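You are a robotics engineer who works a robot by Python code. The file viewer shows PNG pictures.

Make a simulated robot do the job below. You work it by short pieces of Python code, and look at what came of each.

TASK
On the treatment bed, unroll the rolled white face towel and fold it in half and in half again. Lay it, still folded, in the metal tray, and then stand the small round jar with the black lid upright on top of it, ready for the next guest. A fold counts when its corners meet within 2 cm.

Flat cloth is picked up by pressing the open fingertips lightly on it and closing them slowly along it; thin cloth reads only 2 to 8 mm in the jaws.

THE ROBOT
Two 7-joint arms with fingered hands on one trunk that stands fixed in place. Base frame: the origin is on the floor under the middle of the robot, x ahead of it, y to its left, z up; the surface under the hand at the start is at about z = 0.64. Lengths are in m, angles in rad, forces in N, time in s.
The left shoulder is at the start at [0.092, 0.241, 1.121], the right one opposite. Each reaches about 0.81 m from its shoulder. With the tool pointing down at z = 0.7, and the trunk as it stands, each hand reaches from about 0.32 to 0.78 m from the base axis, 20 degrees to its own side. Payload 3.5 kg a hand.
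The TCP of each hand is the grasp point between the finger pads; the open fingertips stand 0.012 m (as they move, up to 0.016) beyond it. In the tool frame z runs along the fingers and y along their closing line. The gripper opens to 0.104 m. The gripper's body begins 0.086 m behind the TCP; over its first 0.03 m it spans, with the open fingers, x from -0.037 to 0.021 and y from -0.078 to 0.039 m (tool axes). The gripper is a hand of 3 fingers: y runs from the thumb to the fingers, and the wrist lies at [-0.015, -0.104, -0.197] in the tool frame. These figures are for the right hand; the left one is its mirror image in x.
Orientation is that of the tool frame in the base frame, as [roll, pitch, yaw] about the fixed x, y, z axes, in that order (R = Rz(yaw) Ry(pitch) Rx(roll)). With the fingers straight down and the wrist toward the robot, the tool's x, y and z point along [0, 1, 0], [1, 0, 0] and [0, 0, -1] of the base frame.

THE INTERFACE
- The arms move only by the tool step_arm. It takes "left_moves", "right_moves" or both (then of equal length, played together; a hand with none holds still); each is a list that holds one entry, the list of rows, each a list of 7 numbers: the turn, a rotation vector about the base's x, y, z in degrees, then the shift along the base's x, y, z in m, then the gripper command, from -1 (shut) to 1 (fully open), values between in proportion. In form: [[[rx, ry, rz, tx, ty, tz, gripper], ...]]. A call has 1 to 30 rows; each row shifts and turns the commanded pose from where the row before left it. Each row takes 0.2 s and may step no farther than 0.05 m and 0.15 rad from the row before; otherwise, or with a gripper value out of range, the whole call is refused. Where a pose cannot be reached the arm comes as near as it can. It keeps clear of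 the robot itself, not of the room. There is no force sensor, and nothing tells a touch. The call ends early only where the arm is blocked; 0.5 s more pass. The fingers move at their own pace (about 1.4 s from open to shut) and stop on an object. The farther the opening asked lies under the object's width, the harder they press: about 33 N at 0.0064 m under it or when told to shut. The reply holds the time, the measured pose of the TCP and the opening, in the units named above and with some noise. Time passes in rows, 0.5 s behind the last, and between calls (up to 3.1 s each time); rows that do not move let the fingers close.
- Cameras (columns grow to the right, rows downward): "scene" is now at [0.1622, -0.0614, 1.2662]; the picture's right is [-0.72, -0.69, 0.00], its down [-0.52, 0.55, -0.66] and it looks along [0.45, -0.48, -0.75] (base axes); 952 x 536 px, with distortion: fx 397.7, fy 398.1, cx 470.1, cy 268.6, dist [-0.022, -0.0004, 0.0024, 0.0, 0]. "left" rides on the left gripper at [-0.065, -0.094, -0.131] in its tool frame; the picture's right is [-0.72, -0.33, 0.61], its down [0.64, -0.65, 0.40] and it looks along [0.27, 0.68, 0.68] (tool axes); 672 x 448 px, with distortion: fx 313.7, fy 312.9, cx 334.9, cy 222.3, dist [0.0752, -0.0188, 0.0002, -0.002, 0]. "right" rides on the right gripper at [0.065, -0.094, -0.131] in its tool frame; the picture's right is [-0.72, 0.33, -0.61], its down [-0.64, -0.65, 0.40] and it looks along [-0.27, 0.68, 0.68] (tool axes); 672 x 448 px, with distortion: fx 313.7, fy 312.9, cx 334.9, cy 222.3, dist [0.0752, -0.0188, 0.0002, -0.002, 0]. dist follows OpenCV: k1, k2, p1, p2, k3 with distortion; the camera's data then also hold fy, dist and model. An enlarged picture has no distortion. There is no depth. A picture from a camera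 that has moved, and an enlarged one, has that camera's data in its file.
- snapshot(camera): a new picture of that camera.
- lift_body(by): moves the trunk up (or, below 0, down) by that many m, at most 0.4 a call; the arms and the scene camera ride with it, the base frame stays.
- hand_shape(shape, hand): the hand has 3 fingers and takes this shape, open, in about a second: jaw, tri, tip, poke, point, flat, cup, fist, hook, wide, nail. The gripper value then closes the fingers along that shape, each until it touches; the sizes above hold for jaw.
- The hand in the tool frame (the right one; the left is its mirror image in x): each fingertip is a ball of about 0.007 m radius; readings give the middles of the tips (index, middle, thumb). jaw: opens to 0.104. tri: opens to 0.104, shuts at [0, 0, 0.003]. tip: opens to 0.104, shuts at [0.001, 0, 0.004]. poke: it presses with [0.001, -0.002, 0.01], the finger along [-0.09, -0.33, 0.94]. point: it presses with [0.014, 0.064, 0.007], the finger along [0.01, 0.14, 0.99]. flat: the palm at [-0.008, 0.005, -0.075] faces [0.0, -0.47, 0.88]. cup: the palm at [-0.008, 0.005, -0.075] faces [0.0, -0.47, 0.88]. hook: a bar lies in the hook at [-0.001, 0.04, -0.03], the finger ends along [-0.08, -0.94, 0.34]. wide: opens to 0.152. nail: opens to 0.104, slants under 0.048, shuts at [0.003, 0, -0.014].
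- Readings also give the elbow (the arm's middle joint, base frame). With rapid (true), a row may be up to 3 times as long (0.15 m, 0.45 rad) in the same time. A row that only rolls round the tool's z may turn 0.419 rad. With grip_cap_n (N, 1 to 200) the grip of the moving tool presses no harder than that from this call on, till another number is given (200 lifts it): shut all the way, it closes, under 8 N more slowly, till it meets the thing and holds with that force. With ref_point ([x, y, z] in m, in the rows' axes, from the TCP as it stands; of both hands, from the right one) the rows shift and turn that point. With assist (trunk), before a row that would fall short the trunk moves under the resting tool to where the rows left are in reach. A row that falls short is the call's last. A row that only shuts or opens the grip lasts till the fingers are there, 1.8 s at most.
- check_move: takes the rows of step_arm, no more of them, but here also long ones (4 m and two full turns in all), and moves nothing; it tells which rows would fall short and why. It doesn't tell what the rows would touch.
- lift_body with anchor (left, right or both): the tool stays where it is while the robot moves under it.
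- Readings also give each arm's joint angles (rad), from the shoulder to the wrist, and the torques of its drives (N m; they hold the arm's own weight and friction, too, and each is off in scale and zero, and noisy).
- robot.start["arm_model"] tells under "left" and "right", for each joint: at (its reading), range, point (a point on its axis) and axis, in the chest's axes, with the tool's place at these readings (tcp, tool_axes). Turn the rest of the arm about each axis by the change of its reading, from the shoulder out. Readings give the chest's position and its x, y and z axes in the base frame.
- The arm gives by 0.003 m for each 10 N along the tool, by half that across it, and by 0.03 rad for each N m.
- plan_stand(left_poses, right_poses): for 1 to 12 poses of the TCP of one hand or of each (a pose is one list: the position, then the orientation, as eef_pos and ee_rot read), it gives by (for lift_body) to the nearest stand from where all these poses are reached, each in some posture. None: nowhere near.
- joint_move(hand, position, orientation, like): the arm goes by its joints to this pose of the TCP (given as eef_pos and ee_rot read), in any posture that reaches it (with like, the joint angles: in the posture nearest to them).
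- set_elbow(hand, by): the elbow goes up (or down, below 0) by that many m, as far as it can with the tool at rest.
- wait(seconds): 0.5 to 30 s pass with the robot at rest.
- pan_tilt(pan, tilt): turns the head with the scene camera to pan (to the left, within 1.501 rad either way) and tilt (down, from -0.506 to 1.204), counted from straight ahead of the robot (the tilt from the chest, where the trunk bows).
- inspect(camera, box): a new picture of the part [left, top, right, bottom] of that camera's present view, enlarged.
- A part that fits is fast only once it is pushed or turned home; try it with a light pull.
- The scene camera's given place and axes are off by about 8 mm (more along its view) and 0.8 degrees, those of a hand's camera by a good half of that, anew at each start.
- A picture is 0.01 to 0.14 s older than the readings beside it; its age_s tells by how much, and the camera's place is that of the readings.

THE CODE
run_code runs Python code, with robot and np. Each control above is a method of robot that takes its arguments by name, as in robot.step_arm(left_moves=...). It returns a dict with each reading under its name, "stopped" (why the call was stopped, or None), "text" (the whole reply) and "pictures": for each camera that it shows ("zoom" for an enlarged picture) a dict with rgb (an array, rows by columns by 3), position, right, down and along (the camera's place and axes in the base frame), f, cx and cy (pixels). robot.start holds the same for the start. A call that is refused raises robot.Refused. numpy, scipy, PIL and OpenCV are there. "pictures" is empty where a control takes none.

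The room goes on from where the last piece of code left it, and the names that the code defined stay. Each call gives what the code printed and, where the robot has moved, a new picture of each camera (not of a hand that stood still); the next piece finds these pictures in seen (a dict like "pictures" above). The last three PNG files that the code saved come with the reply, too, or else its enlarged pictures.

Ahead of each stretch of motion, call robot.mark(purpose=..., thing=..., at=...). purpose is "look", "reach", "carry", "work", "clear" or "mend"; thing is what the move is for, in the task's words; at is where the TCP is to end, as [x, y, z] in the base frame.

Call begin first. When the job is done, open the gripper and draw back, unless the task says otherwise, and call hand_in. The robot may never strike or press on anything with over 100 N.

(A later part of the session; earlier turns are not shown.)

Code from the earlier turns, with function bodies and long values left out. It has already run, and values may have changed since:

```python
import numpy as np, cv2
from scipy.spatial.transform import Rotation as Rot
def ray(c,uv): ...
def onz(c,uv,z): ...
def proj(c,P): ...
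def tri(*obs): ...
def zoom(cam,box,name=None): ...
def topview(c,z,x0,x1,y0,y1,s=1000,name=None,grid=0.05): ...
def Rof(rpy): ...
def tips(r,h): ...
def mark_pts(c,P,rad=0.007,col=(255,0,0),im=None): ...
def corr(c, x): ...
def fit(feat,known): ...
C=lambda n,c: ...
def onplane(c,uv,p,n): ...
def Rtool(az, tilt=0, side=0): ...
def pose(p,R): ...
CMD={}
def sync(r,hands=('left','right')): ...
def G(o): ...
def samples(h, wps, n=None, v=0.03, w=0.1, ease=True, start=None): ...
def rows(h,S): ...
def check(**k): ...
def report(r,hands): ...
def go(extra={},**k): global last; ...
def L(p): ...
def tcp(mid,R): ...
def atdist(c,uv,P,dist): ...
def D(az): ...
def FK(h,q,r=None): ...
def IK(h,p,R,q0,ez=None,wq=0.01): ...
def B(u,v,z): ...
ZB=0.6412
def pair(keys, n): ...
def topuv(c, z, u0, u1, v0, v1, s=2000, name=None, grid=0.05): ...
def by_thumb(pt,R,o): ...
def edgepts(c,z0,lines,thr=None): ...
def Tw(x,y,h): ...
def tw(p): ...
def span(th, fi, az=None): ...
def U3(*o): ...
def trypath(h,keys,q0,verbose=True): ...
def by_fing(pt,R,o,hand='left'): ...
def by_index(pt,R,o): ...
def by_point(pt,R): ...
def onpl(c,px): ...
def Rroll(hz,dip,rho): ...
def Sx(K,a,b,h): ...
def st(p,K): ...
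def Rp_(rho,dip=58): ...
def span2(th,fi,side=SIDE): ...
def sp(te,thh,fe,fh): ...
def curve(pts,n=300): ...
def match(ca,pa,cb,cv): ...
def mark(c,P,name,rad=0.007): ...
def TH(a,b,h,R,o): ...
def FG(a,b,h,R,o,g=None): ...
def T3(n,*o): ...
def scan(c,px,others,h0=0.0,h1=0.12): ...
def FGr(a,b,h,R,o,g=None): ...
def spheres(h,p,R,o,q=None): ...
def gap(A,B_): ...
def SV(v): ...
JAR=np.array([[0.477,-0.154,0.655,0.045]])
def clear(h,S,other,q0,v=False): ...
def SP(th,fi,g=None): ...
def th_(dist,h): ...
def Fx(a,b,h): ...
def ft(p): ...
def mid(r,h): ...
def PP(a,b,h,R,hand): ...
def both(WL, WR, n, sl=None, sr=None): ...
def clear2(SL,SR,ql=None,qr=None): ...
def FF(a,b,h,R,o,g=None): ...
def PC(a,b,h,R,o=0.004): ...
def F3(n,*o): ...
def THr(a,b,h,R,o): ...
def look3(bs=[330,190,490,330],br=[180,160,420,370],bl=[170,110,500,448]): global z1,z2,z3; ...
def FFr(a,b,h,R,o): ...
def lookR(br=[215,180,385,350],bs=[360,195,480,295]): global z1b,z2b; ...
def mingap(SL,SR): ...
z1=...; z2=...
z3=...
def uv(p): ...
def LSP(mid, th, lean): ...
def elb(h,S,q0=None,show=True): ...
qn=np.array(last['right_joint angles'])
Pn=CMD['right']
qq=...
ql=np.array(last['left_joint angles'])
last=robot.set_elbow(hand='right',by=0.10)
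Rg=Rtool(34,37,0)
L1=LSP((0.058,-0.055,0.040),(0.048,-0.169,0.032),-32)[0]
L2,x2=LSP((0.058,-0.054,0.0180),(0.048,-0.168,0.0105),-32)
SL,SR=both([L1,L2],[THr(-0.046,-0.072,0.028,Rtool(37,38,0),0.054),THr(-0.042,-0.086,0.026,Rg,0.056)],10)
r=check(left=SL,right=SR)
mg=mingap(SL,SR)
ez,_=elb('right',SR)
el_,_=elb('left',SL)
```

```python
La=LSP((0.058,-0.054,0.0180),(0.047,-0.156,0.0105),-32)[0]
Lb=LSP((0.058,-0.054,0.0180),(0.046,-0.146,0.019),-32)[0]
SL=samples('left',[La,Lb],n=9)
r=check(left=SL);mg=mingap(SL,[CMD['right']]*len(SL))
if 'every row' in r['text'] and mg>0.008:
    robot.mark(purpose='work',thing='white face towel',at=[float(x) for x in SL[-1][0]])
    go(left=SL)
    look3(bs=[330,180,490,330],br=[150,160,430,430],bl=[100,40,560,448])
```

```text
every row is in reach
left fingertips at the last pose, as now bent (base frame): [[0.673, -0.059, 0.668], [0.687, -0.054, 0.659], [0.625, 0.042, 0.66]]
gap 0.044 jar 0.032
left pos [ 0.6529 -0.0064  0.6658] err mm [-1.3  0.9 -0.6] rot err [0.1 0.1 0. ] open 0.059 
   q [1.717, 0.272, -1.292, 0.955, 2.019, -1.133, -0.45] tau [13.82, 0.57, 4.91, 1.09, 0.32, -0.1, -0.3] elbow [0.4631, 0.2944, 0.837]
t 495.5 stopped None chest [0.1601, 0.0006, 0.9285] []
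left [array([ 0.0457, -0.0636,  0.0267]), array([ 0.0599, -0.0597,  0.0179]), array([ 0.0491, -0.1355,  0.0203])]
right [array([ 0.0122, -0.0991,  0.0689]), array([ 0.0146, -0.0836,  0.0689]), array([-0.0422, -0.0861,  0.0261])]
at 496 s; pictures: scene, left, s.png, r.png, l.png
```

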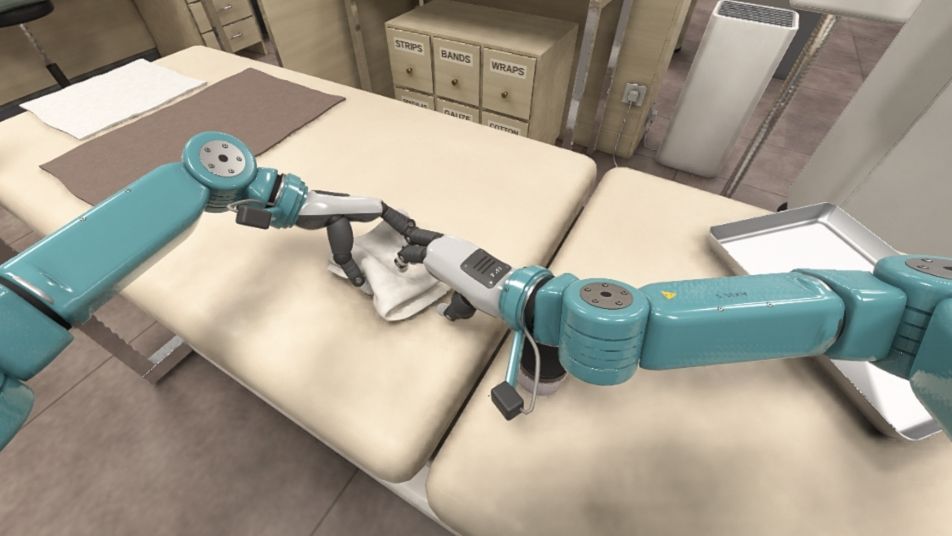

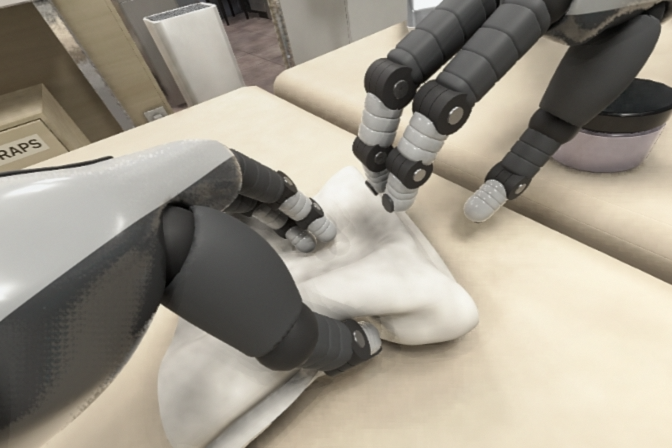

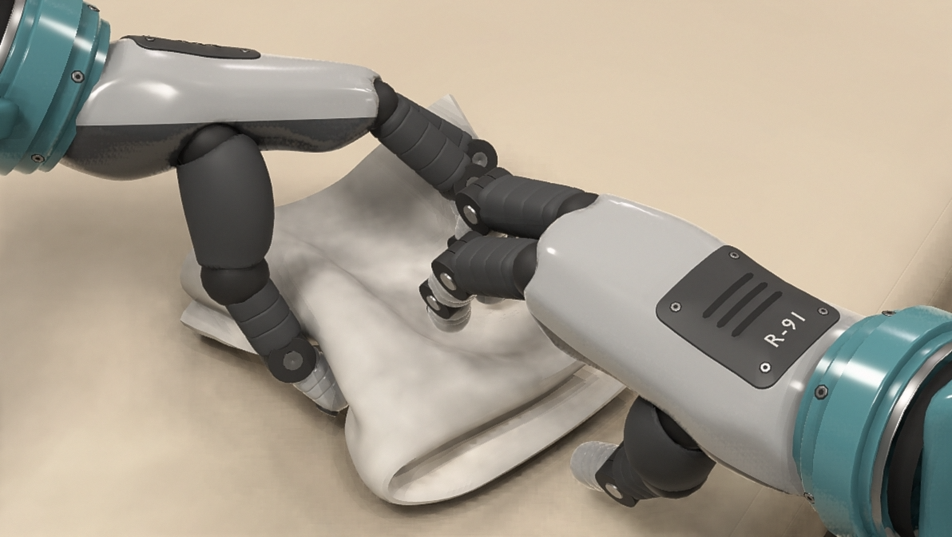

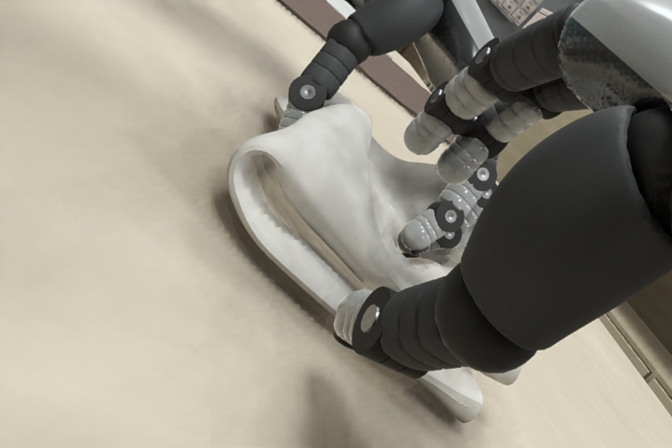

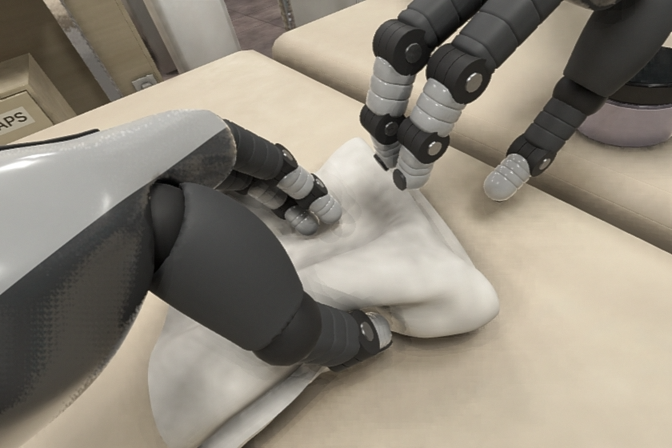

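```python
print(CMD['left'][2],(CMD['left'][2]+1)*0.052,last['left_opening'])
F3('closed',(z1,(392,498)),(z2,(236,165)),(z3,(497,308)))
```

```text
0.4928820283043216 0.07762986547182472 0.059
closed [-0.0029 -0.1442  0.0183] [0.0005, 0.002, 0.0024]
at 496 s; pictures: none, as the robot has not moved
```

```python
z2b=C('right',zoom('right',[200,230,380,400],'r.png'))
z1b=C('scene',zoom('scene',[365,255,455,330],'s.png'))
```

```text
at 496 s; pictures: r.png, s.png
```

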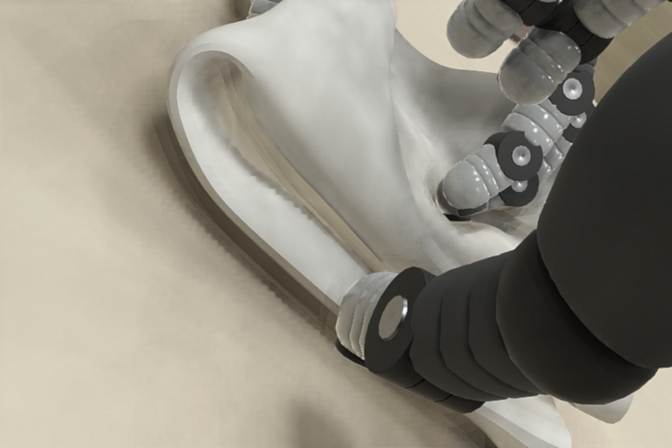

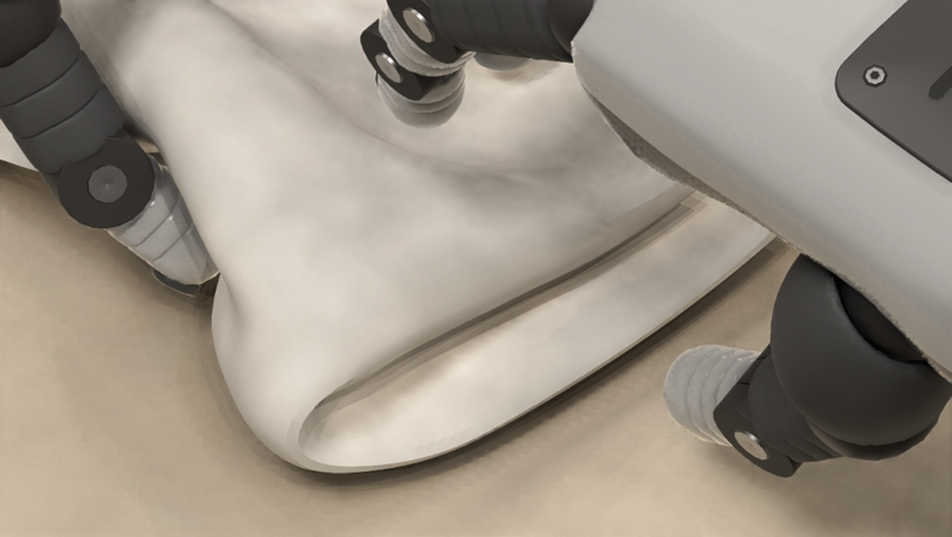

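```python
tl_=tips(last,'left');piv=tl_[1]
ax=Fx(1,0,0)-Fx(0,0,0);ax/=np.linalg.norm(ax)
p0,R0,g0=CMD['left']
def rotabout(P,piv,ax,deg):
    Q=Rot.from_rotvec(ax*np.radians(deg)).as_matrix();return (piv+Q@(P[0]-piv),Q@P[1],P[2])
for dg in (17,-17):
    Q=Rot.from_rotvec(ax*np.radians(dg)).as_matrix();print(dg,ft(piv+Q@(tl_[2]-piv)))
dg=17 if ft(piv+Rot.from_rotvec(ax*0.3).as_matrix()@(tl_[2]-piv))[2]>0.03 else -17
Lc0=CMD['left']
SL=samples('left',[rotabout(Lc0,piv,ax,dg/2),rotabout(Lc0,piv,ax,dg)],n=7)
r=check(left=SL);mg=mingap(SL,[CMD['right']]*len(SL));e1_,_=elb('left',SL)
for th,o in [((0.006,-0.105,0.010),0.05),((0.008,-0.092,0.016),0.04)]:
    mingap([(SL[-1][0],SL[-1][1],G(0.06))],[THr(*th,Rg,o)])
if 'every row' in r['text'] and mg>0.008:
    robot.mark(purpose='work',thing='white face towel',at=[float(x) for x in SL[-1][0]])
    go(left=SL)
    look3(bs=[330,180,490,330],br=[150,160,430,430],bl=[100,40,560,448])
```

```text
17 [ 0.0491 -0.1315  0.0423]
-17 [ 0.0491 -0.1329 -0.0019]
every row is in reach
left fingertips at the last pose, as now bent (base frame): [[0.666, -0.044, 0.668], [0.68, -0.04, 0.658], [0.637, 0.019, 0.682]]
gap 0.045 jar 0.032
left elbow min z 0.839 end [0.477 0.227 0.875] wrist min z 0.822 q [ 1.87  0.05 -1.41  0.63  1.97 -1.36 -0.34] err 0.0000
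gap 0.002 jar 0.009
gap 0.014 jar 0.010
left pos [ 0.6558 -0.0104  0.6779] err mm [-0.2  0.3  0.3] rot err [ 0.  -0.3  0. ] open 0.0572 
   q [1.864, 0.058, -1.391, 0.644, 1.953, -1.363, -0.328] tau [13.29, 0.61, 3.42, 0.73, 0.09, -0.13, -0.28] elbow [0.4784, 0.23, 0.8729]
t 497.6 stopped None chest [0.1601, 0.0005, 0.9285] []
left [array([ 0.0465, -0.0618,  0.028 ]), array([ 0.0605, -0.0622,  0.0199]), array([ 0.0492, -0.1311,  0.0429])]
right [array([ 0.0122, -0.099 ,  0.0689]), array([ 0.0146, -0.0835,  0.0689]), array([-0.0423, -0.086 ,  0.0261])]
at 498 s; pictures: scene, left, s.png, r.png, l.png
```

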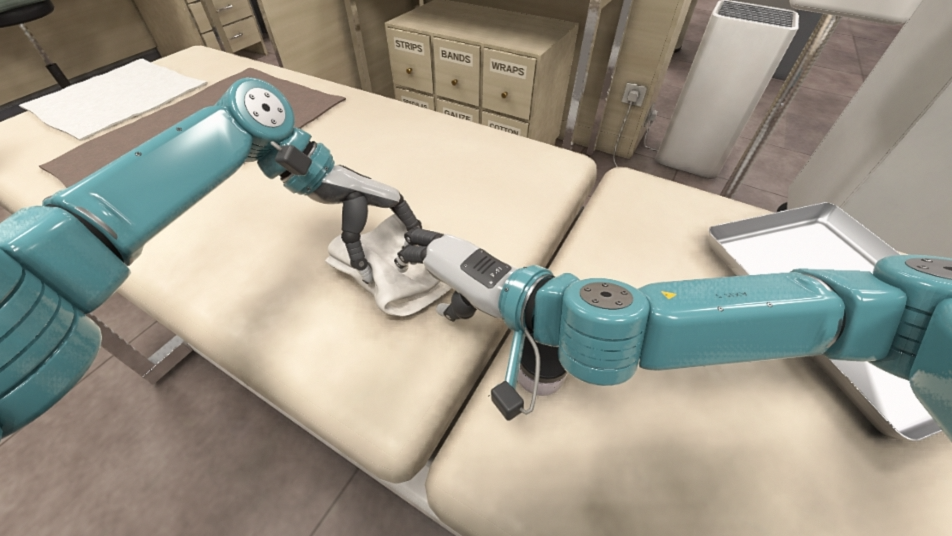

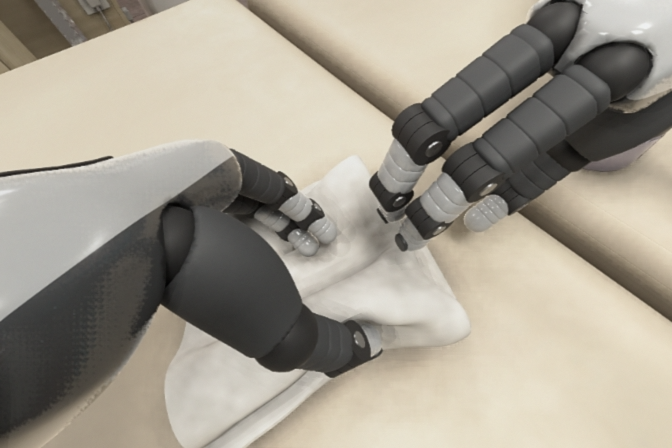

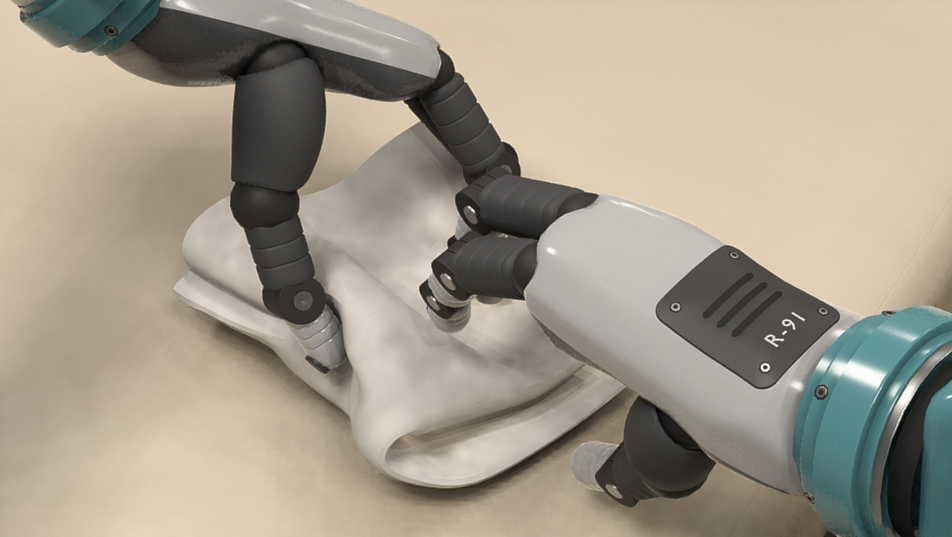

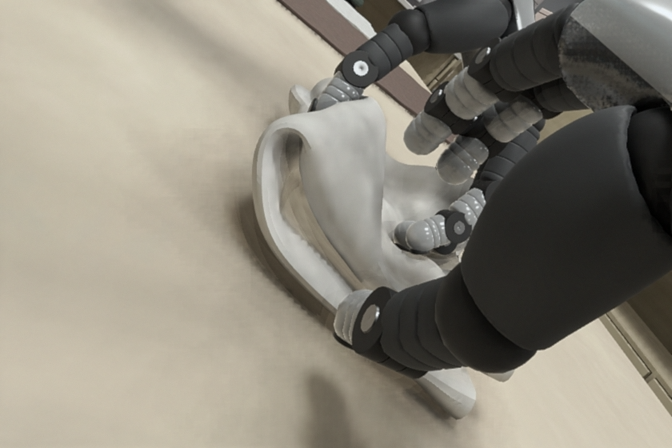

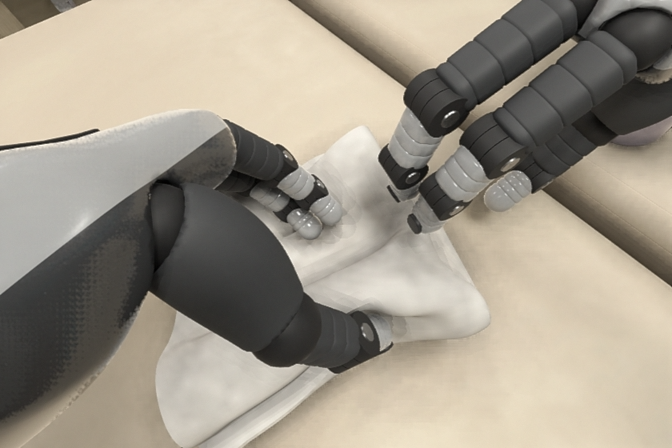

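```python
cv=curve([(275,122),(262,138),(255,165),(257,200),(272,240),(300,280),(335,314),(420,382),(455,416)])
for px in [(386,462),(395,477),(412,485),(440,487),(480,479),(520,460),(560,435),(600,410)]:
    P_,e_=scan(z1,px,[(z2,cv)],0,0.05);print(px,ft(P_),e_)
print('Ulow',ft(onz(z2,(465,410),ZB+0.008)))
```

```text
(386, 462) [ 0.0126 -0.1362  0.016 ] 0.0001
(395, 477) [-0.0078 -0.1424  0.0345] 0.0005
(412, 485) [-0.0095 -0.1381  0.0275] 0.0
(440, 487) [-0.0098 -0.1284  0.0175] 0.0001
(480, 479) [-0.0121 -0.114   0.011 ] 0.0
(520, 460) [-0.0123 -0.0969  0.007 ] 0.0001
(560, 435) [-0.0125 -0.0788  0.006 ] 0.0002
(600, 410) [-0.0138 -0.061   0.007 ] 0.0001
Ulow [-0.0092 -0.0195  0.008 ]
at 498 s; pictures: none, as the robot has not moved
```

```python
ql=np.array(last['left_joint angles']);qr0=np.array(last['right_joint angles'])
A_=spheres('left',CMD['left'][0],CMD['left'][1],0.057,ql)
def bedgap(B_): return (B_[:,2]-B_[:,3]).min()-ZB
for hd in (5,-5,-12,-20):
    for tl,o in [(44,0.06),(46,0.055),(40,0.065)]:
        Pz=THr(0.002,-0.137,0.008,Rtool(hd,tl,0),o)
        S_=samples('right',[Pz],n=12);q=qr0
        for s1 in S_: q,e_,el=IK('right',s1[0],s1[1],q)
        B_=spheres('right',Pz[0],Pz[1],o,q)
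        fi=ft(Pz[0]+Pz[1]@np.array([-0.0025,o/2+0.0065,0.004]))
        print(hd,tl,o,'gap %.3f jar %.3f bed %.4f'%(gap(A_,B_),gap(B_,JAR),bedgap(B_)),'fing',fi,'q',np.round(q,2),'elb',np.round(el,2),'e %.4f'%e_)
cr=curve([(375,100),(385,125),(384,170),(381,220),(383,265)])
for px in [(345,262),(385,300),(430,340),(480,368),(520,388)]:
    P_,e_=scan(z1,px,[(z2,cr)],0.01,0.08);print(px,ft(P_),e_)
```

```text
5 44 0.06 gap -0.003 jar 0.019 bed 0.0005 fing [ 0.0505 -0.1159  0.0578] q [ 1.26  0.31 -1.46  2.02 -0.56 -1.54  1.39] elb [ 0.39 -0.3   0.72] e 0.0000
5 46 0.055 gap -0.004 jar 0.019 bed 0.0005 fing [ 0.0456 -0.1179  0.0561] q [ 1.24  0.31 -1.46  2.02 -0.62 -1.53  1.4 ] elb [ 0.39 -0.31  0.71] e 0.0000
5 40 0.065 gap 0.001 jar 0.022 bed 0.0005 fing [ 0.0572 -0.1134  0.0572] q [ 1.31  0.31 -1.44  2.02 -0.44 -1.56  1.38] elb [ 0.4  -0.3   0.73] e 0.0000
-5 44 0.06 gap 0.006 jar 0.017 bed 0.0005 fing [ 0.0459 -0.1078  0.0578] q [ 1.25  0.2  -1.46  1.94 -0.61 -1.73  1.39] elb [ 0.4  -0.27  0.71] e 0.0000
-5 46 0.055 gap 0.004 jar 0.017 bed 0.0005 fing [ 0.0415 -0.1106  0.0561] q [ 1.23  0.2  -1.47  1.93 -0.67 -1.72  1.4 ] elb [ 0.39 -0.27  0.71] e 0.0000
-5 40 0.065 gap 0.009 jar 0.018 bed 0.0005 fing [ 0.0521 -0.1041  0.0572] q [ 1.29  0.2  -1.44  1.95 -0.5  -1.75  1.39] elb [ 0.4  -0.27  0.72] e 0.0000
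-12 44 0.06 gap 0.012 jar 0.013 bed 0.0005 fing [ 0.0419 -0.1026  0.0578] q [ 1.25  0.12 -1.45  1.87 -0.64 -1.85  1.4 ] elb [ 0.4  -0.25  0.71] e 0.0000
-12 46 0.055 gap 0.010 jar 0.013 bed 0.0005 fing [ 0.0378 -0.1059  0.0561] q [ 1.23  0.12 -1.46  1.86 -0.7  -1.84  1.4 ] elb [ 0.39 -0.25  0.7 ] e 0.0000
-12 40 0.065 gap 0.016 jar 0.014 bed 0.0005 fing [ 0.0475 -0.0982  0.0572] q [ 1.29  0.13 -1.43  1.88 -0.53 -1.86  1.4 ] elb [ 0.4  -0.25  0.72] e 0.0000
-20 44 0.06 gap 0.019 jar 0.012 bed 0.0005 fing [ 0.0365 -0.0974  0.0578] q [ 1.25  0.04 -1.44  1.77 -0.67 -1.97  1.42] elb [ 0.4  -0.22  0.71] e 0.0000
-20 46 0.055 gap 0.016 jar 0.012 bed 0.0005 fing [ 0.0329 -0.1012  0.0561] q [ 1.23  0.03 -1.45  1.76 -0.73 -1.96  1.42] elb [ 0.39 -0.22  0.71] e 0.0000
-20 40 0.065 gap 0.022 jar 0.013 bed 0.0005 fing [ 0.0416 -0.0922  0.0572] q [ 1.28  0.04 -1.42  1.78 -0.57 -1.98  1.42] elb [ 0.4  -0.22  0.72] e 0.0000
(345, 262) [ 0.0703 -0.1085  0.0535] 0.0002
(385, 300) [ 0.0416 -0.1095  0.0575] 0.0
(430, 340) [ 0.0156 -0.1083  0.058 ] 0.0
(480, 368) [ 0.0022 -0.0987  0.0475] 0.0001
(520, 388) [-0.007  -0.0896  0.0375] 0.0001
at 498 s; pictures: none, as the robot has not moved
```

```python
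def up_elbow(h,q,P,ez):
    z0=FK(h,q)[2][3][2]
    for e_z in np.linspace(z0,ez,8): q,e_,el=IK(h,P[0],P[1],q,ez=e_z)
    return q
Re=Rtool(-15,41,0)
Wa=[THr(-0.050,-0.125,0.030,Rtool(12,39,0),0.066),THr(-0.036,-0.165,0.020,Re,0.074),THr(-0.022,-0.158,0.0095,Re,0.074)]
Sa=samples('right',Wa,n=14)
Sb=samples('right',[THr(0.003,-0.138,0.0082,Re,0.074)],n=5,start=Sa[-1])
Sc=samples('right',[THr(0.005,-0.115,0.0085,Rtool(3,39,0),0.062),THr(0.008,-0.090,0.010,Rtool(20,37,0),0.05)],n=10,start=Sb[-1])
for ez in (0.84,0.88,0.92):
    q=up_elbow('right',qr0,CMD['right'],ez);print('ez',ez,np.round(q,2))
    for S_ in (Sa,Sb,Sc):
        gm=jm=9;qq=q
        for s1 in S_:
            qq,e_,el=IK('right',s1[0],s1[1],qq);B_=spheres('right',s1[0],s1[1],(s1[2]+1)*0.052,qq);gm=min(gm,gap(A_,B_));jm=min(jm,gap(B_,JAR))
        m_,q=elb('right',S_,q);print('   gap %.3f jar %.3f'%(gm,jm))
print(JAR)
```

```text
ez 0.84 [ 1.69  0.82 -1.73  2.26 -0.21 -0.88  1.54]
right elbow min z 0.697 end [ 0.383 -0.229  0.697] wrist min z 0.762 q [ 1.19  0.06 -1.4   1.9  -0.69 -1.94  1.32] err 0.0000
   gap 0.016 jar 0.021
right elbow min z 0.697 end [ 0.39  -0.236  0.703] wrist min z 0.760 q [ 1.21  0.08 -1.36  1.83 -0.64 -1.85  1.34] err 0.0000
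   gap 0.015 jar 0.013
right elbow min z 0.703 end [ 0.384 -0.38   0.747] wrist min z 0.761 q [ 1.3   0.57 -1.32  2.09 -0.22 -1.11  1.27] err 0.0000
   gap 0.011 jar 0.013
ez 0.88 [ 1.91  0.78 -1.97  2.26 -0.27 -0.92  1.75]
right elbow min z 0.697 end [ 0.383 -0.229  0.697] wrist min z 0.762 q [ 1.19  0.06 -1.4   1.9  -0.69 -1.94  1.32] err 0.0000
   gap 0.016 jar 0.021
right elbow min z 0.697 end [ 0.39  -0.236  0.703] wrist min z 0.760 q [ 1.21  0.08 -1.36  1.83 -0.64 -1.85  1.34] err 0.0000
   gap 0.015 jar 0.013
right elbow min z 0.703 end [ 0.384 -0.38   0.747] wrist min z 0.761 q [ 1.3   0.57 -1.32  2.09 -0.22 -1.11  1.27] err 0.0000
   gap 0.011 jar 0.013
ez 0.92 [ 2.1   0.7  -2.19  2.26 -0.32 -0.97  1.96]
right elbow min z 0.697 end [ 0.383 -0.229  0.697] wrist min z 0.762 q [ 1.19  0.06 -1.4   1.9  -0.69 -1.94  1.32] err 0.0000
   gap 0.016 jar 0.021
right elbow min z 0.697 end [ 0.39  -0.236  0.703] wrist min z 0.760 q [ 1.21  0.08 -1.36  1.83 -0.64 -1.85  1.34] err 0.0000
   gap 0.015 jar 0.013
right elbow min z 0.703 end [ 0.384 -0.38   0.747] wrist min z 0.761 q [ 1.3   0.57 -1.32  2.09 -0.22 -1.11  1.27] err 0.0000
   gap 0.011 jar 0.013
[[ 0.477 -0.154  0.655  0.045]]
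at 498 s; pictures: none, as the robot has not moved
```

```python
q=up_elbow('right',qr0,CMD['right'],0.90)
for s1 in Sa:
    q,e_,el=IK('right',s1[0],s1[1],q);print(np.round(q,2),np.round(el,3))
for ez in (0.75,0.8,0.85,0.9):
    qq=up_elbow('right',q,Sa[-1],ez);print(ez,np.round(qq,2),np.round(FK('right',qq)[2][3],3),np.linalg.norm(FK('right',qq)[0]-Sa[-1][0]))
r=check(right=Sa+Sb);print(r.keys())
```

```text
[ 2.    0.73 -2.08  2.27 -0.29 -0.98  1.85] [ 0.418 -0.423  0.899]
[ 1.99  0.7  -2.07  2.29 -0.27 -1.08  1.84] [ 0.424 -0.415  0.895]
[ 1.96  0.64 -2.05  2.31 -0.23 -1.23  1.84] [ 0.433 -0.401  0.889]
[ 1.93  0.58 -2.02  2.32 -0.2  -1.39  1.83] [ 0.443 -0.382  0.88 ]
[ 1.89  0.5  -1.99  2.32 -0.18 -1.54  1.83] [ 0.451 -0.362  0.87 ]
[ 1.86  0.43 -1.96  2.3  -0.16 -1.67  1.83] [ 0.457 -0.341  0.86 ]
[ 1.83  0.35 -1.93  2.26 -0.13 -1.79  1.83] [ 0.462 -0.319  0.851]
[ 1.79  0.28 -1.9   2.22 -0.11 -1.9   1.83] [ 0.465 -0.296  0.841]
[ 1.75  0.21 -1.86  2.16 -0.12 -2.    1.82] [ 0.465 -0.275  0.828]
[ 1.43  0.18 -1.6   2.09 -0.42 -2.    1.48] [ 0.426 -0.266  0.747]
[ 1.28  0.11 -1.49  2.02 -0.59 -2.    1.35] [ 0.401 -0.245  0.714]
[ 1.19  0.05 -1.42  1.96 -0.71 -2.    1.28] [ 0.383 -0.226  0.697]
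[ 1.19  0.05 -1.41  1.92 -0.7  -1.96  1.3 ] [ 0.383 -0.228  0.697]
[ 1.19  0.06 -1.4   1.9  -0.69 -1.94  1.32] [ 0.383 -0.229  0.697]
0.75 [ 1.28  0.07 -1.48  1.9  -0.59 -2.    1.4 ] [ 0.401 -0.232  0.715] 0.00042533358240708156
0.8 [ 1.29  0.07 -1.49  1.9  -0.58 -2.    1.41] [ 0.403 -0.233  0.717] 0.001037349757270491
0.85 [ 1.3   0.08 -1.5   1.9  -0.57 -2.    1.42] [ 0.405 -0.234  0.719] 0.001681516156213519
0.9 [ 1.31  0.08 -1.51  1.9  -0.56 -2.    1.43] [ 0.407 -0.236  0.721] 0.002364646952072325
every row is in reach
right fingertips at the last pose, as now bent (base frame): [[0.652, -0.004, 0.701], [0.647, -0.021, 0.701], [0.598, 0.004, 0.655]]
dict_keys(['stopped', 'text', 'every row is in reach', 'right fingertips at the last pose, as now bent (base frame)', 'pictures'])
at 498 s; pictures: scene
```

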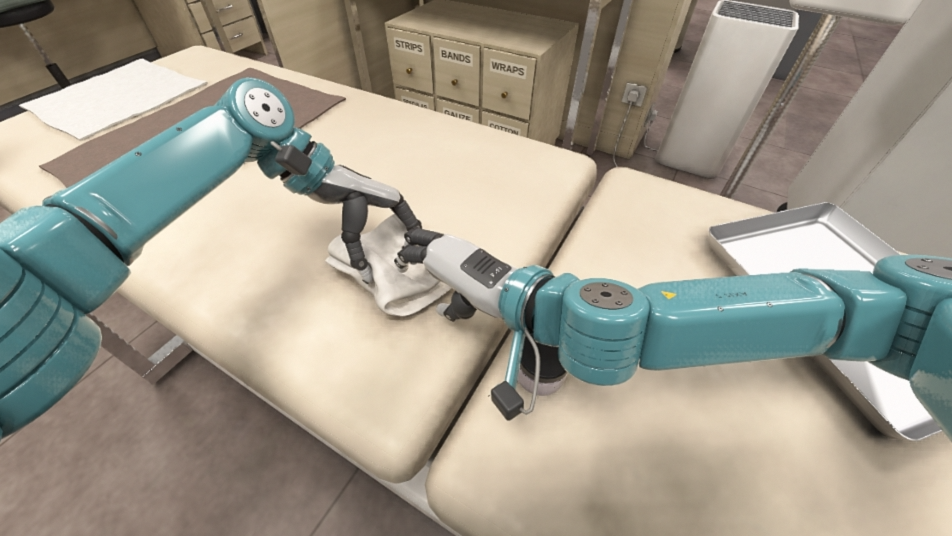

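```python
res_=[]
for hd in (-15,-8,0):
  for sd in (-25,-15,15):
    for tl,o in [(41,0.074),(44,0.066)]:
        R_=Rtool(hd,tl,sd);Pz=THr(0.003,-0.138,0.0082,R_,o)
        S_=samples('right',[THr(-0.03,-0.16,0.015,R_,o),Pz],n=10);q=qr0;zm=9;jm=9
        for s1 in S_:
            q,e_,el=IK('right',s1[0],s1[1],q);zm=min(zm,el[2]);B_=spheres('right',s1[0],s1[1],(s1[2]+1)*0.052,q);jm=min(jm,gap(B_,JAR))
        fi=ft(Pz[0]+Pz[1]@np.array([-0.0025,o/2+0.0065,0.004]))
        print(hd,sd,tl,o,'gap %.3f jar %.3f bed %.4f'%(gap(A_,B_),jm,bedgap(B_)),'fing',fi,'q6 %.2f'%q[5],'elb %.3f'%zm)
```

```text
-15 -25 41 0.074 gap 0.001 jar 0.019 bed 0.0007 fing [ 0.0502 -0.0932  0.0652] q6 -1.92 elb 0.683
-15 -25 44 0.066 gap 0.004 jar 0.020 bed 0.0007 fing [ 0.0435 -0.0991  0.063 ] q6 -1.92 elb 0.681
-15 -15 41 0.074 gap 0.008 jar 0.020 bed 0.0007 fing [ 0.0503 -0.093   0.0649] q6 -1.91 elb 0.683
-15 -15 44 0.066 gap 0.011 jar 0.022 bed 0.0007 fing [ 0.0438 -0.0989  0.0627] q6 -1.91 elb 0.681
-15 15 41 0.074 gap 0.023 jar 0.018 bed 0.0007 fing [ 0.0513 -0.0929  0.0639] q6 -1.65 elb 0.696
-15 15 44 0.066 gap 0.017 jar 0.018 bed 0.0007 fing [ 0.0447 -0.0987  0.0618] q6 -1.64 elb 0.689
-8 -25 41 0.074 gap -0.005 jar 0.019 bed 0.0007 fing [ 0.0554 -0.0994  0.0652] q6 -1.91 elb 0.687
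-8 -25 44 0.066 gap 0.000 jar 0.021 bed 0.0007 fing [ 0.0481 -0.1044  0.063 ] q6 -1.91 elb 0.684
-8 -15 41 0.074 gap 0.002 jar 0.012 bed 0.0007 fing [ 0.0556 -0.0993  0.0649] q6 -1.89 elb 0.694
-8 -15 44 0.066 gap 0.007 jar 0.013 bed 0.0007 fing [ 0.0484 -0.1042  0.0627] q6 -1.89 elb 0.692
-8 15 41 0.074 gap 0.016 jar 0.020 bed 0.0007 fing [ 0.0566 -0.0991  0.0639] q6 -1.52 elb 0.702
-8 15 44 0.066 gap 0.011 jar 0.020 bed 0.0007 fing [ 0.0494 -0.1042  0.0618] q6 -1.50 elb 0.695
0 -25 41 0.074 gap -0.010 jar 0.011 bed 0.0007 fing [ 0.0604 -0.1071  0.0652] q6 -1.89 elb 0.699
0 -25 44 0.066 gap -0.003 jar 0.012 bed 0.0007 fing [ 0.0525 -0.1111  0.063 ] q6 -1.89 elb 0.696
0 -15 41 0.074 gap -0.003 jar 0.015 bed 0.0007 fing [ 0.0607 -0.1069  0.0649] q6 -1.87 elb 0.722
0 -15 44 0.066 gap 0.002 jar 0.013 bed 0.0007 fing [ 0.0528 -0.1109  0.0627] q6 -1.87 elb 0.716
0 15 41 0.074 gap 0.008 jar 0.020 bed 0.0007 fing [ 0.0616 -0.107   0.0639] q6 -1.35 elb 0.712
0 15 44 0.066 gap 0.004 jar 0.017 bed 0.0007 fing [ 0.0538 -0.111   0.0618] q6 -1.34 elb 0.705
at 498 s; pictures: none, as the robot has not moved
```

```python
Re=Rtool(-12,41,15)
Wa=[THr(-0.048,-0.122,0.030,Rtool(13,38,7),0.066),THr(-0.036,-0.160,0.020,Re,0.072),THr(-0.022,-0.155,0.0095,Re,0.072)]
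Sa=samples('right',Wa,n=14)
Sb=samples('right',[THr(0.003,-0.138,0.0082,Re,0.072)],n=5,start=Sa[-1])
Sc=samples('right',[THr(0.005,-0.115,0.0085,Rtool(5,38,6),0.062),THr(0.008,-0.090,0.010,Rtool(20,35,0),0.05)],n=10,start=Sb[-1])
def simr(Ss,q,A):
    for S_ in Ss:
        gm=jm=9;qq=q
        for s1 in S_:
            qq,e_,el=IK('right',s1[0],s1[1],qq);B_=spheres('right',s1[0],s1[1],(s1[2]+1)*0.052,qq);gm=min(gm,gap(A,B_));jm=min(jm,gap(B_,JAR))
        m_,q=elb('right',S_,q);print('   gap %.3f jar %.3f'%(gm,jm))
    return q
q=up_elbow('right',qr0,CMD['right'],0.88)
simr((Sa,Sb,Sc),q,A_)
```

```text
right elbow min z 0.790 end [ 0.447 -0.289  0.79 ] wrist min z 0.753 q [ 1.6   0.26 -1.81  2.08 -0.31 -1.88  1.92] err 0.0000
   gap 0.015 jar 0.033
right elbow min z 0.791 end [ 0.449 -0.297  0.797] wrist min z 0.752 q [ 1.63  0.28 -1.79  2.01 -0.28 -1.77  1.93] err 0.0000
   gap 0.013 jar 0.038
right elbow min z 0.799 end [ 0.441 -0.375  0.856] wrist min z 0.752 q [ 1.82  0.55 -1.88  2.08 -0.13 -1.2   1.74] err 0.0000
   gap 0.010 jar 0.023
at 498 s; pictures: none, as the robot has not moved
```

```python
robot.mark(purpose='reach',thing='white face towel',at=[float(x) for x in Sb[-1][0]])
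last=robot.set_elbow(hand='right',by=0.085)
print(last['stopped'],last['right_elbow'],last['right_joint angles'])
Wa=[THr(-0.048,-0.122,0.030,Rtool(13,38,7),0.068),THr(-0.036,-0.160,0.020,Re,0.076),THr(-0.022,-0.153,0.010,Re,0.076)]
Sa=samples('right',Wa,n=14)
r=check(right=Sa);mg=mingap([(CMD['left'][0],CMD['left'][1],G(0.057))]*len(Sa),Sa);ez,_=elb('right',Sa)
if 'every row' in r['text'] and mg>0.008 and ez>0.76 and not last['stopped']:
    go(right=Sa)
    look3(bs=[330,200,490,350],br=[150,130,430,430],bl=[200,100,620,400])
```

```text
None [0.4069, -0.4334, 0.8863] [1.932, 0.773, -1.995, 2.262, -0.278, -0.927, 1.773]
every row is in reach
right fingertips at the last pose, as now bent (base frame): [[0.623, 0.001, 0.705], [0.622, -0.015, 0.701], [0.569, 0.006, 0.657]]
gap 0.017 jar 0.033
right elbow min z 0.796 end [ 0.451 -0.29   0.796] wrist min z 0.755 q [ 1.63  0.26 -1.83  2.09 -0.28 -1.88  1.94] err 0.0000
right pos [ 0.5943 -0.0006  0.6832] err mm [ 0.3 -1.2  0.8] rot err [-0.  -0.1  0.1] open 0.0756 
   q [1.634, 0.258, -1.824, 2.089, -0.281, -1.876, 1.937] tau [11.17, -1.03, 5.21, 2.05, -0.94, -0.09, 0.09] elbow [0.4485, -0.2905, 0.7972]
t 502.2 stopped None chest [0.1603, 0.0005, 0.928] []
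left [array([ 0.0467, -0.062 ,  0.0279]), array([ 0.0607, -0.0623,  0.0198]), array([ 0.0492, -0.1313,  0.0428])]
right [array([ 0.0338, -0.1158,  0.0697]), array([ 0.025, -0.101,  0.067]), array([-0.0239, -0.1525,  0.0102])]
at 502 s; pictures: scene, right, s.png, r.png, l.png
```

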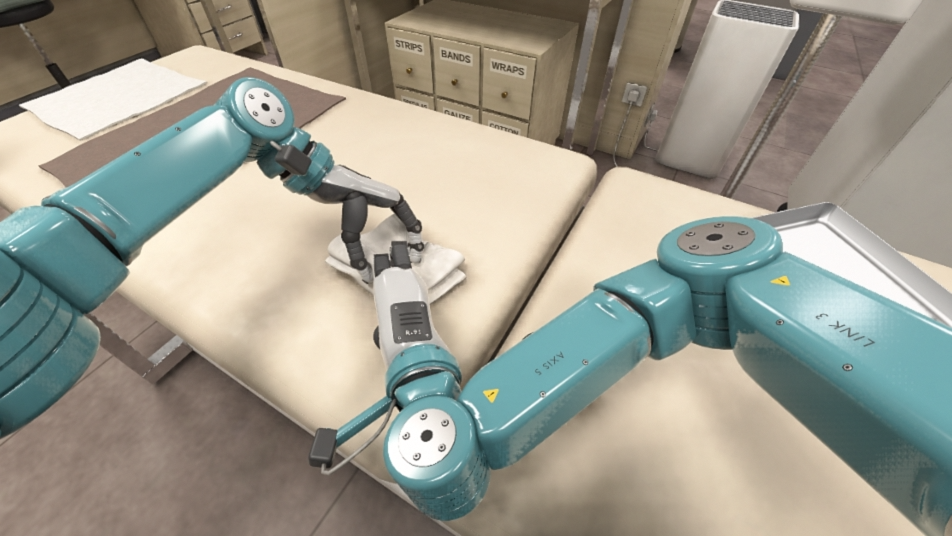

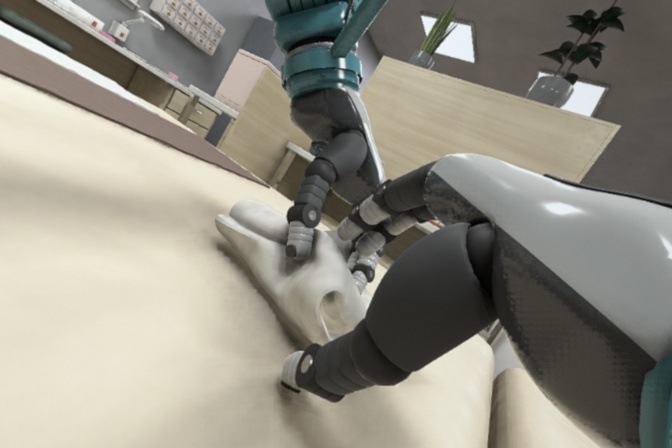

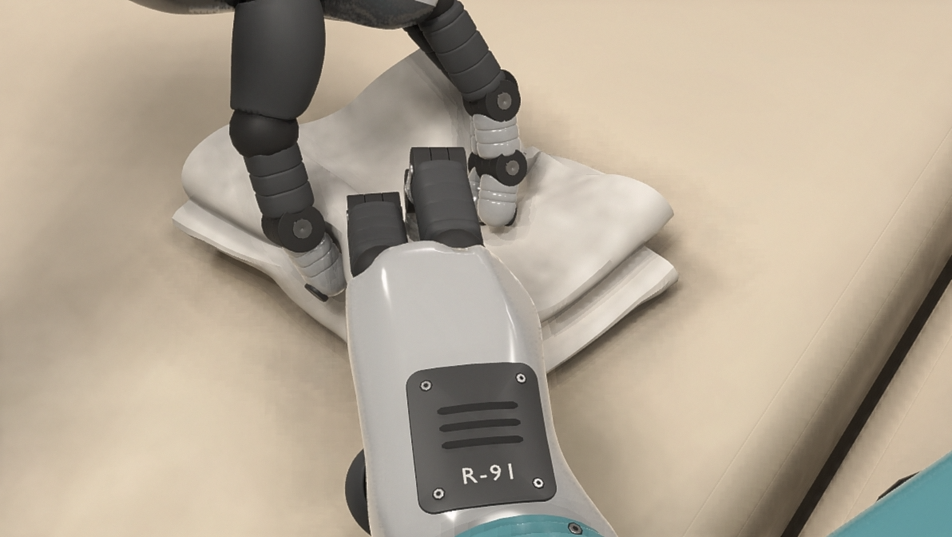

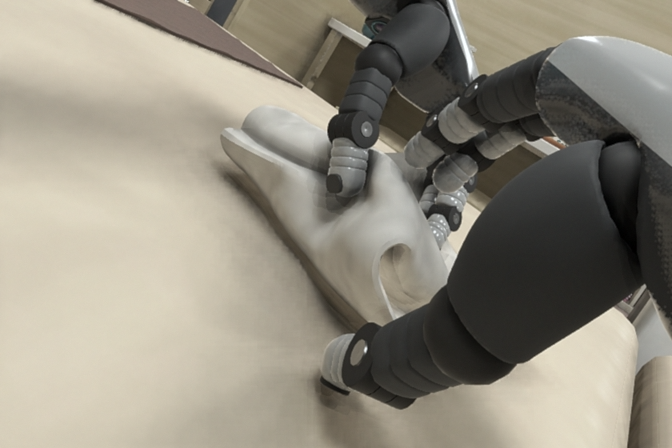

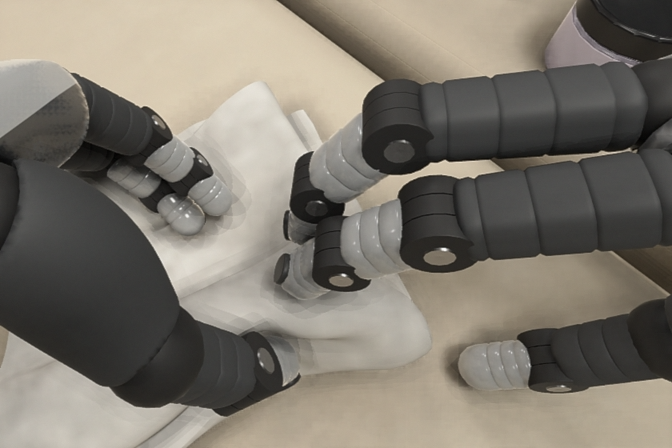

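```python
Re2=Rtool(-12,42,15)
Sb=samples('right',[THr(-0.008,-0.143,0.0078,Re2,0.072),THr(0.007,-0.132,0.0080,Re2,0.072)],n=7)
r=check(right=Sb);mg=mingap([(CMD['left'][0],CMD['left'][1],G(0.057))]*len(Sb),Sb);ez,_=elb('right',Sb)
if 'every row' in r['text'] and mg>0.008 and ez>0.76:
    go(right=Sb)
    look3(bs=[330,200,490,350],br=[150,130,430,430],bl=[200,100,620,400])
```

```text
every row is in reach
right fingertips at the last pose, as now bent (base frame): [[0.663, -0.005, 0.709], [0.662, -0.022, 0.706], [0.596, 0.003, 0.648]]
gap 0.015 jar 0.037
right elbow min z 0.797 end [ 0.452 -0.299  0.803] wrist min z 0.748 q [ 1.65  0.29 -1.82  2.   -0.27 -1.76  1.96] err 0.0000
right pos [ 0.6266 -0.0051  0.6806] err mm [-0.7 -0.4  1. ] rot err [-0.1 -0.1 -0.1] open 0.0738 
   q [1.656, 0.288, -1.813, 2.002, -0.271, -1.761, 1.955] tau [12.04, -0.63, 5.41, 1.72, -0.84, -0.14, 0.07] elbow [0.451, -0.296, 0.8034]
t 504.1 stopped None chest [0.16, 0.0006, 0.9285] []
left [array([ 0.0467, -0.062 ,  0.0279]), array([ 0.0607, -0.0623,  0.0198]), array([ 0.0492, -0.1313,  0.0428])]
right [array([ 0.0601, -0.0982,  0.0667]), array([ 0.0514, -0.0838,  0.0635]), array([ 0.0055, -0.133 ,  0.0075])]
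at 504 s; pictures: scene, right, s.png, r.png, l.png
```

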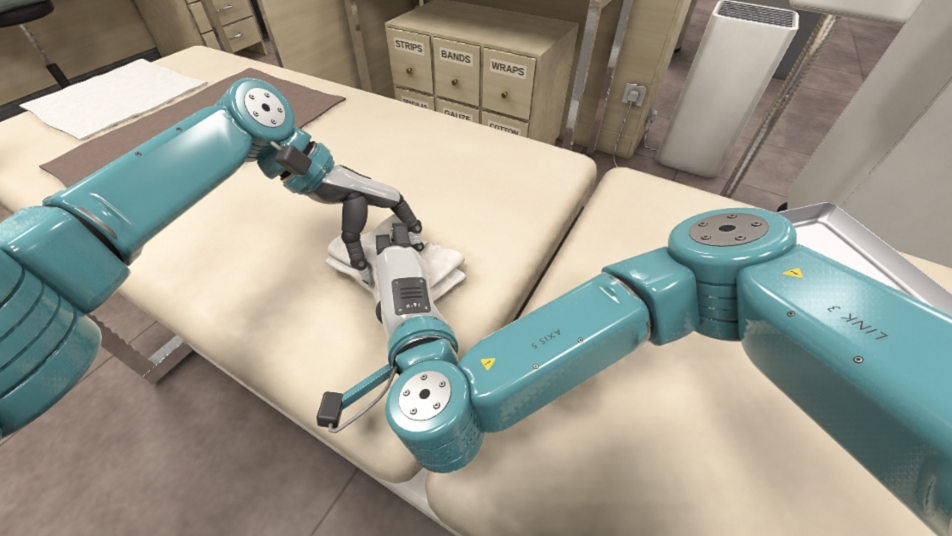

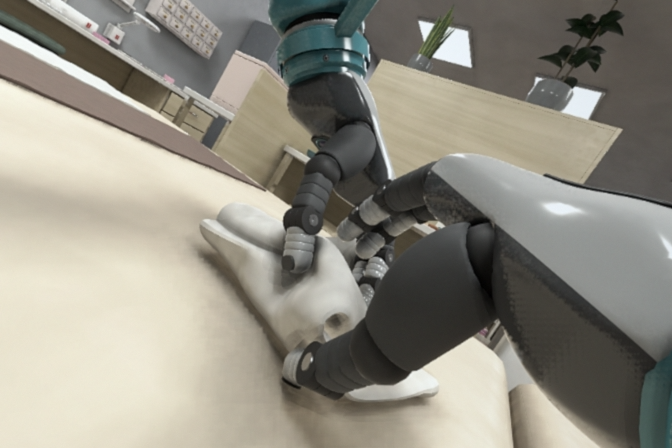

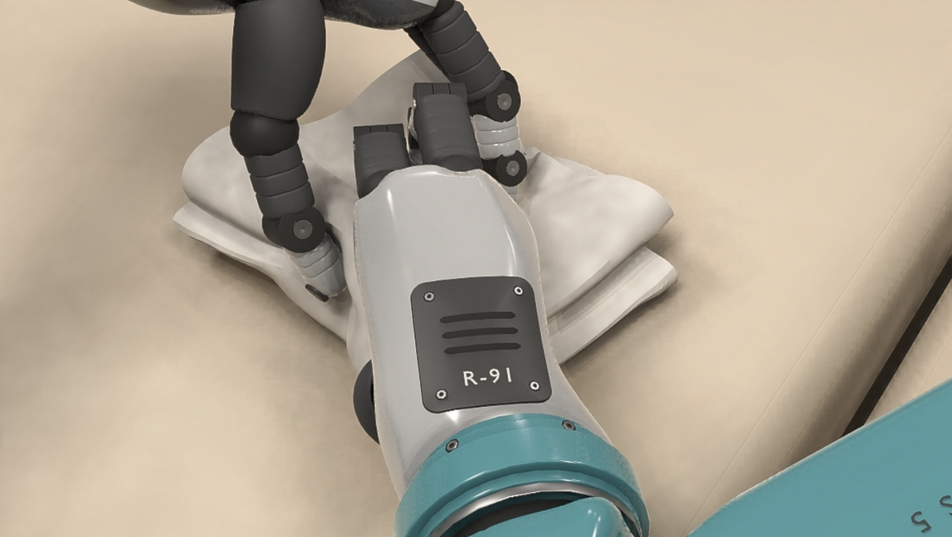

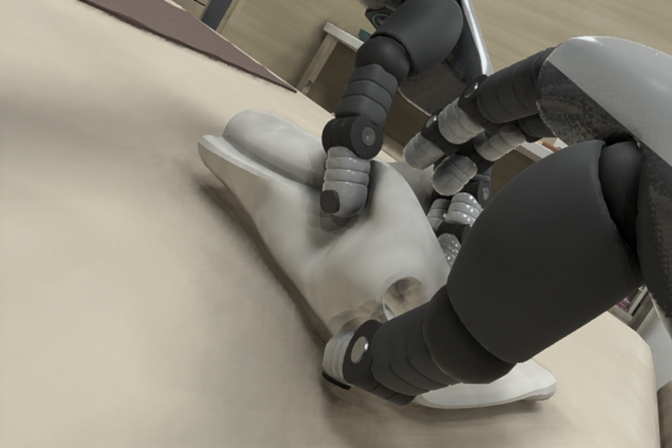

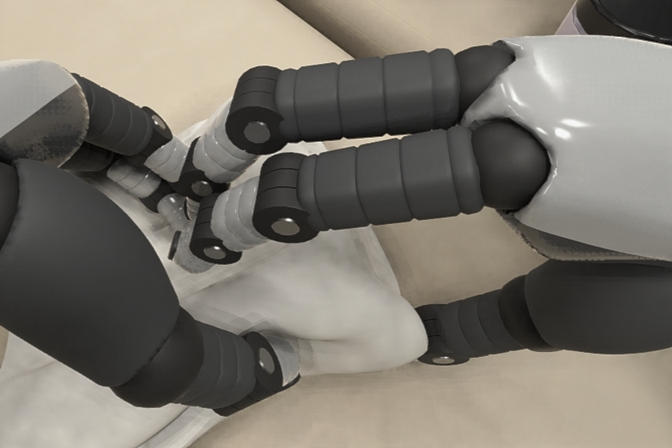

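```python
La=LSP((0.058,-0.055,0.0185),(0.046,-0.150,0.033),-32)[0]
Lb=LSP((0.058,-0.054,0.0180),(0.047,-0.169,0.017),-31)[0]
SL=samples('left',[La,Lb],n=9)
r=check(left=SL);mg=mingap(SL,[CMD['right']]*len(SL));e1_,_=elb('left',SL)
if 'every row' in r['text'] and mg>0.006:
    robot.mark(purpose='work',thing='white face towel',at=[float(x) for x in SL[-1][0]])
    go(left=SL)
    look3(bs=[330,200,490,350],br=[150,130,430,430],bl=[150,100,620,448])
```

```text
every row is in reach
left fingertips at the last pose, as now bent (base frame): [[0.658, -0.03, 0.666], [0.672, -0.026, 0.658], [0.631, 0.035, 0.659]]
gap 0.018 jar 0.038
left elbow min z 0.832 end [0.461 0.306 0.832] wrist min z 0.819 q [ 1.7   0.31 -1.28  1.01  2.   -1.14 -0.45] err 0.0000
left pos [0.6488 0.0037 0.6646] err mm [-0.6  0.5 -0.7] rot err [ 0.2 -0.2  0.1] open 0.1019 
   q [1.721, 0.318, -1.318, 1.016, 2.028, -1.115, -0.457] tau [14.41, 0.1, 5.84, 1.06, 0.62, 0.07, -0.31] elbow [0.4603, 0.3097, 0.8385]
t 506.4 stopped None chest [0.1601, 0.0006, 0.9285] []
left [array([ 0.0476, -0.0546,  0.0276]), array([ 0.0621, -0.0494,  0.0195]), array([ 0.0513, -0.1691,  0.0182])]
right [array([ 0.0601, -0.0982,  0.0669]), array([ 0.0514, -0.0838,  0.0637]), array([ 0.0055, -0.133 ,  0.0077])]
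at 506 s; pictures: scene, left, s.png, r.png, l.png
```

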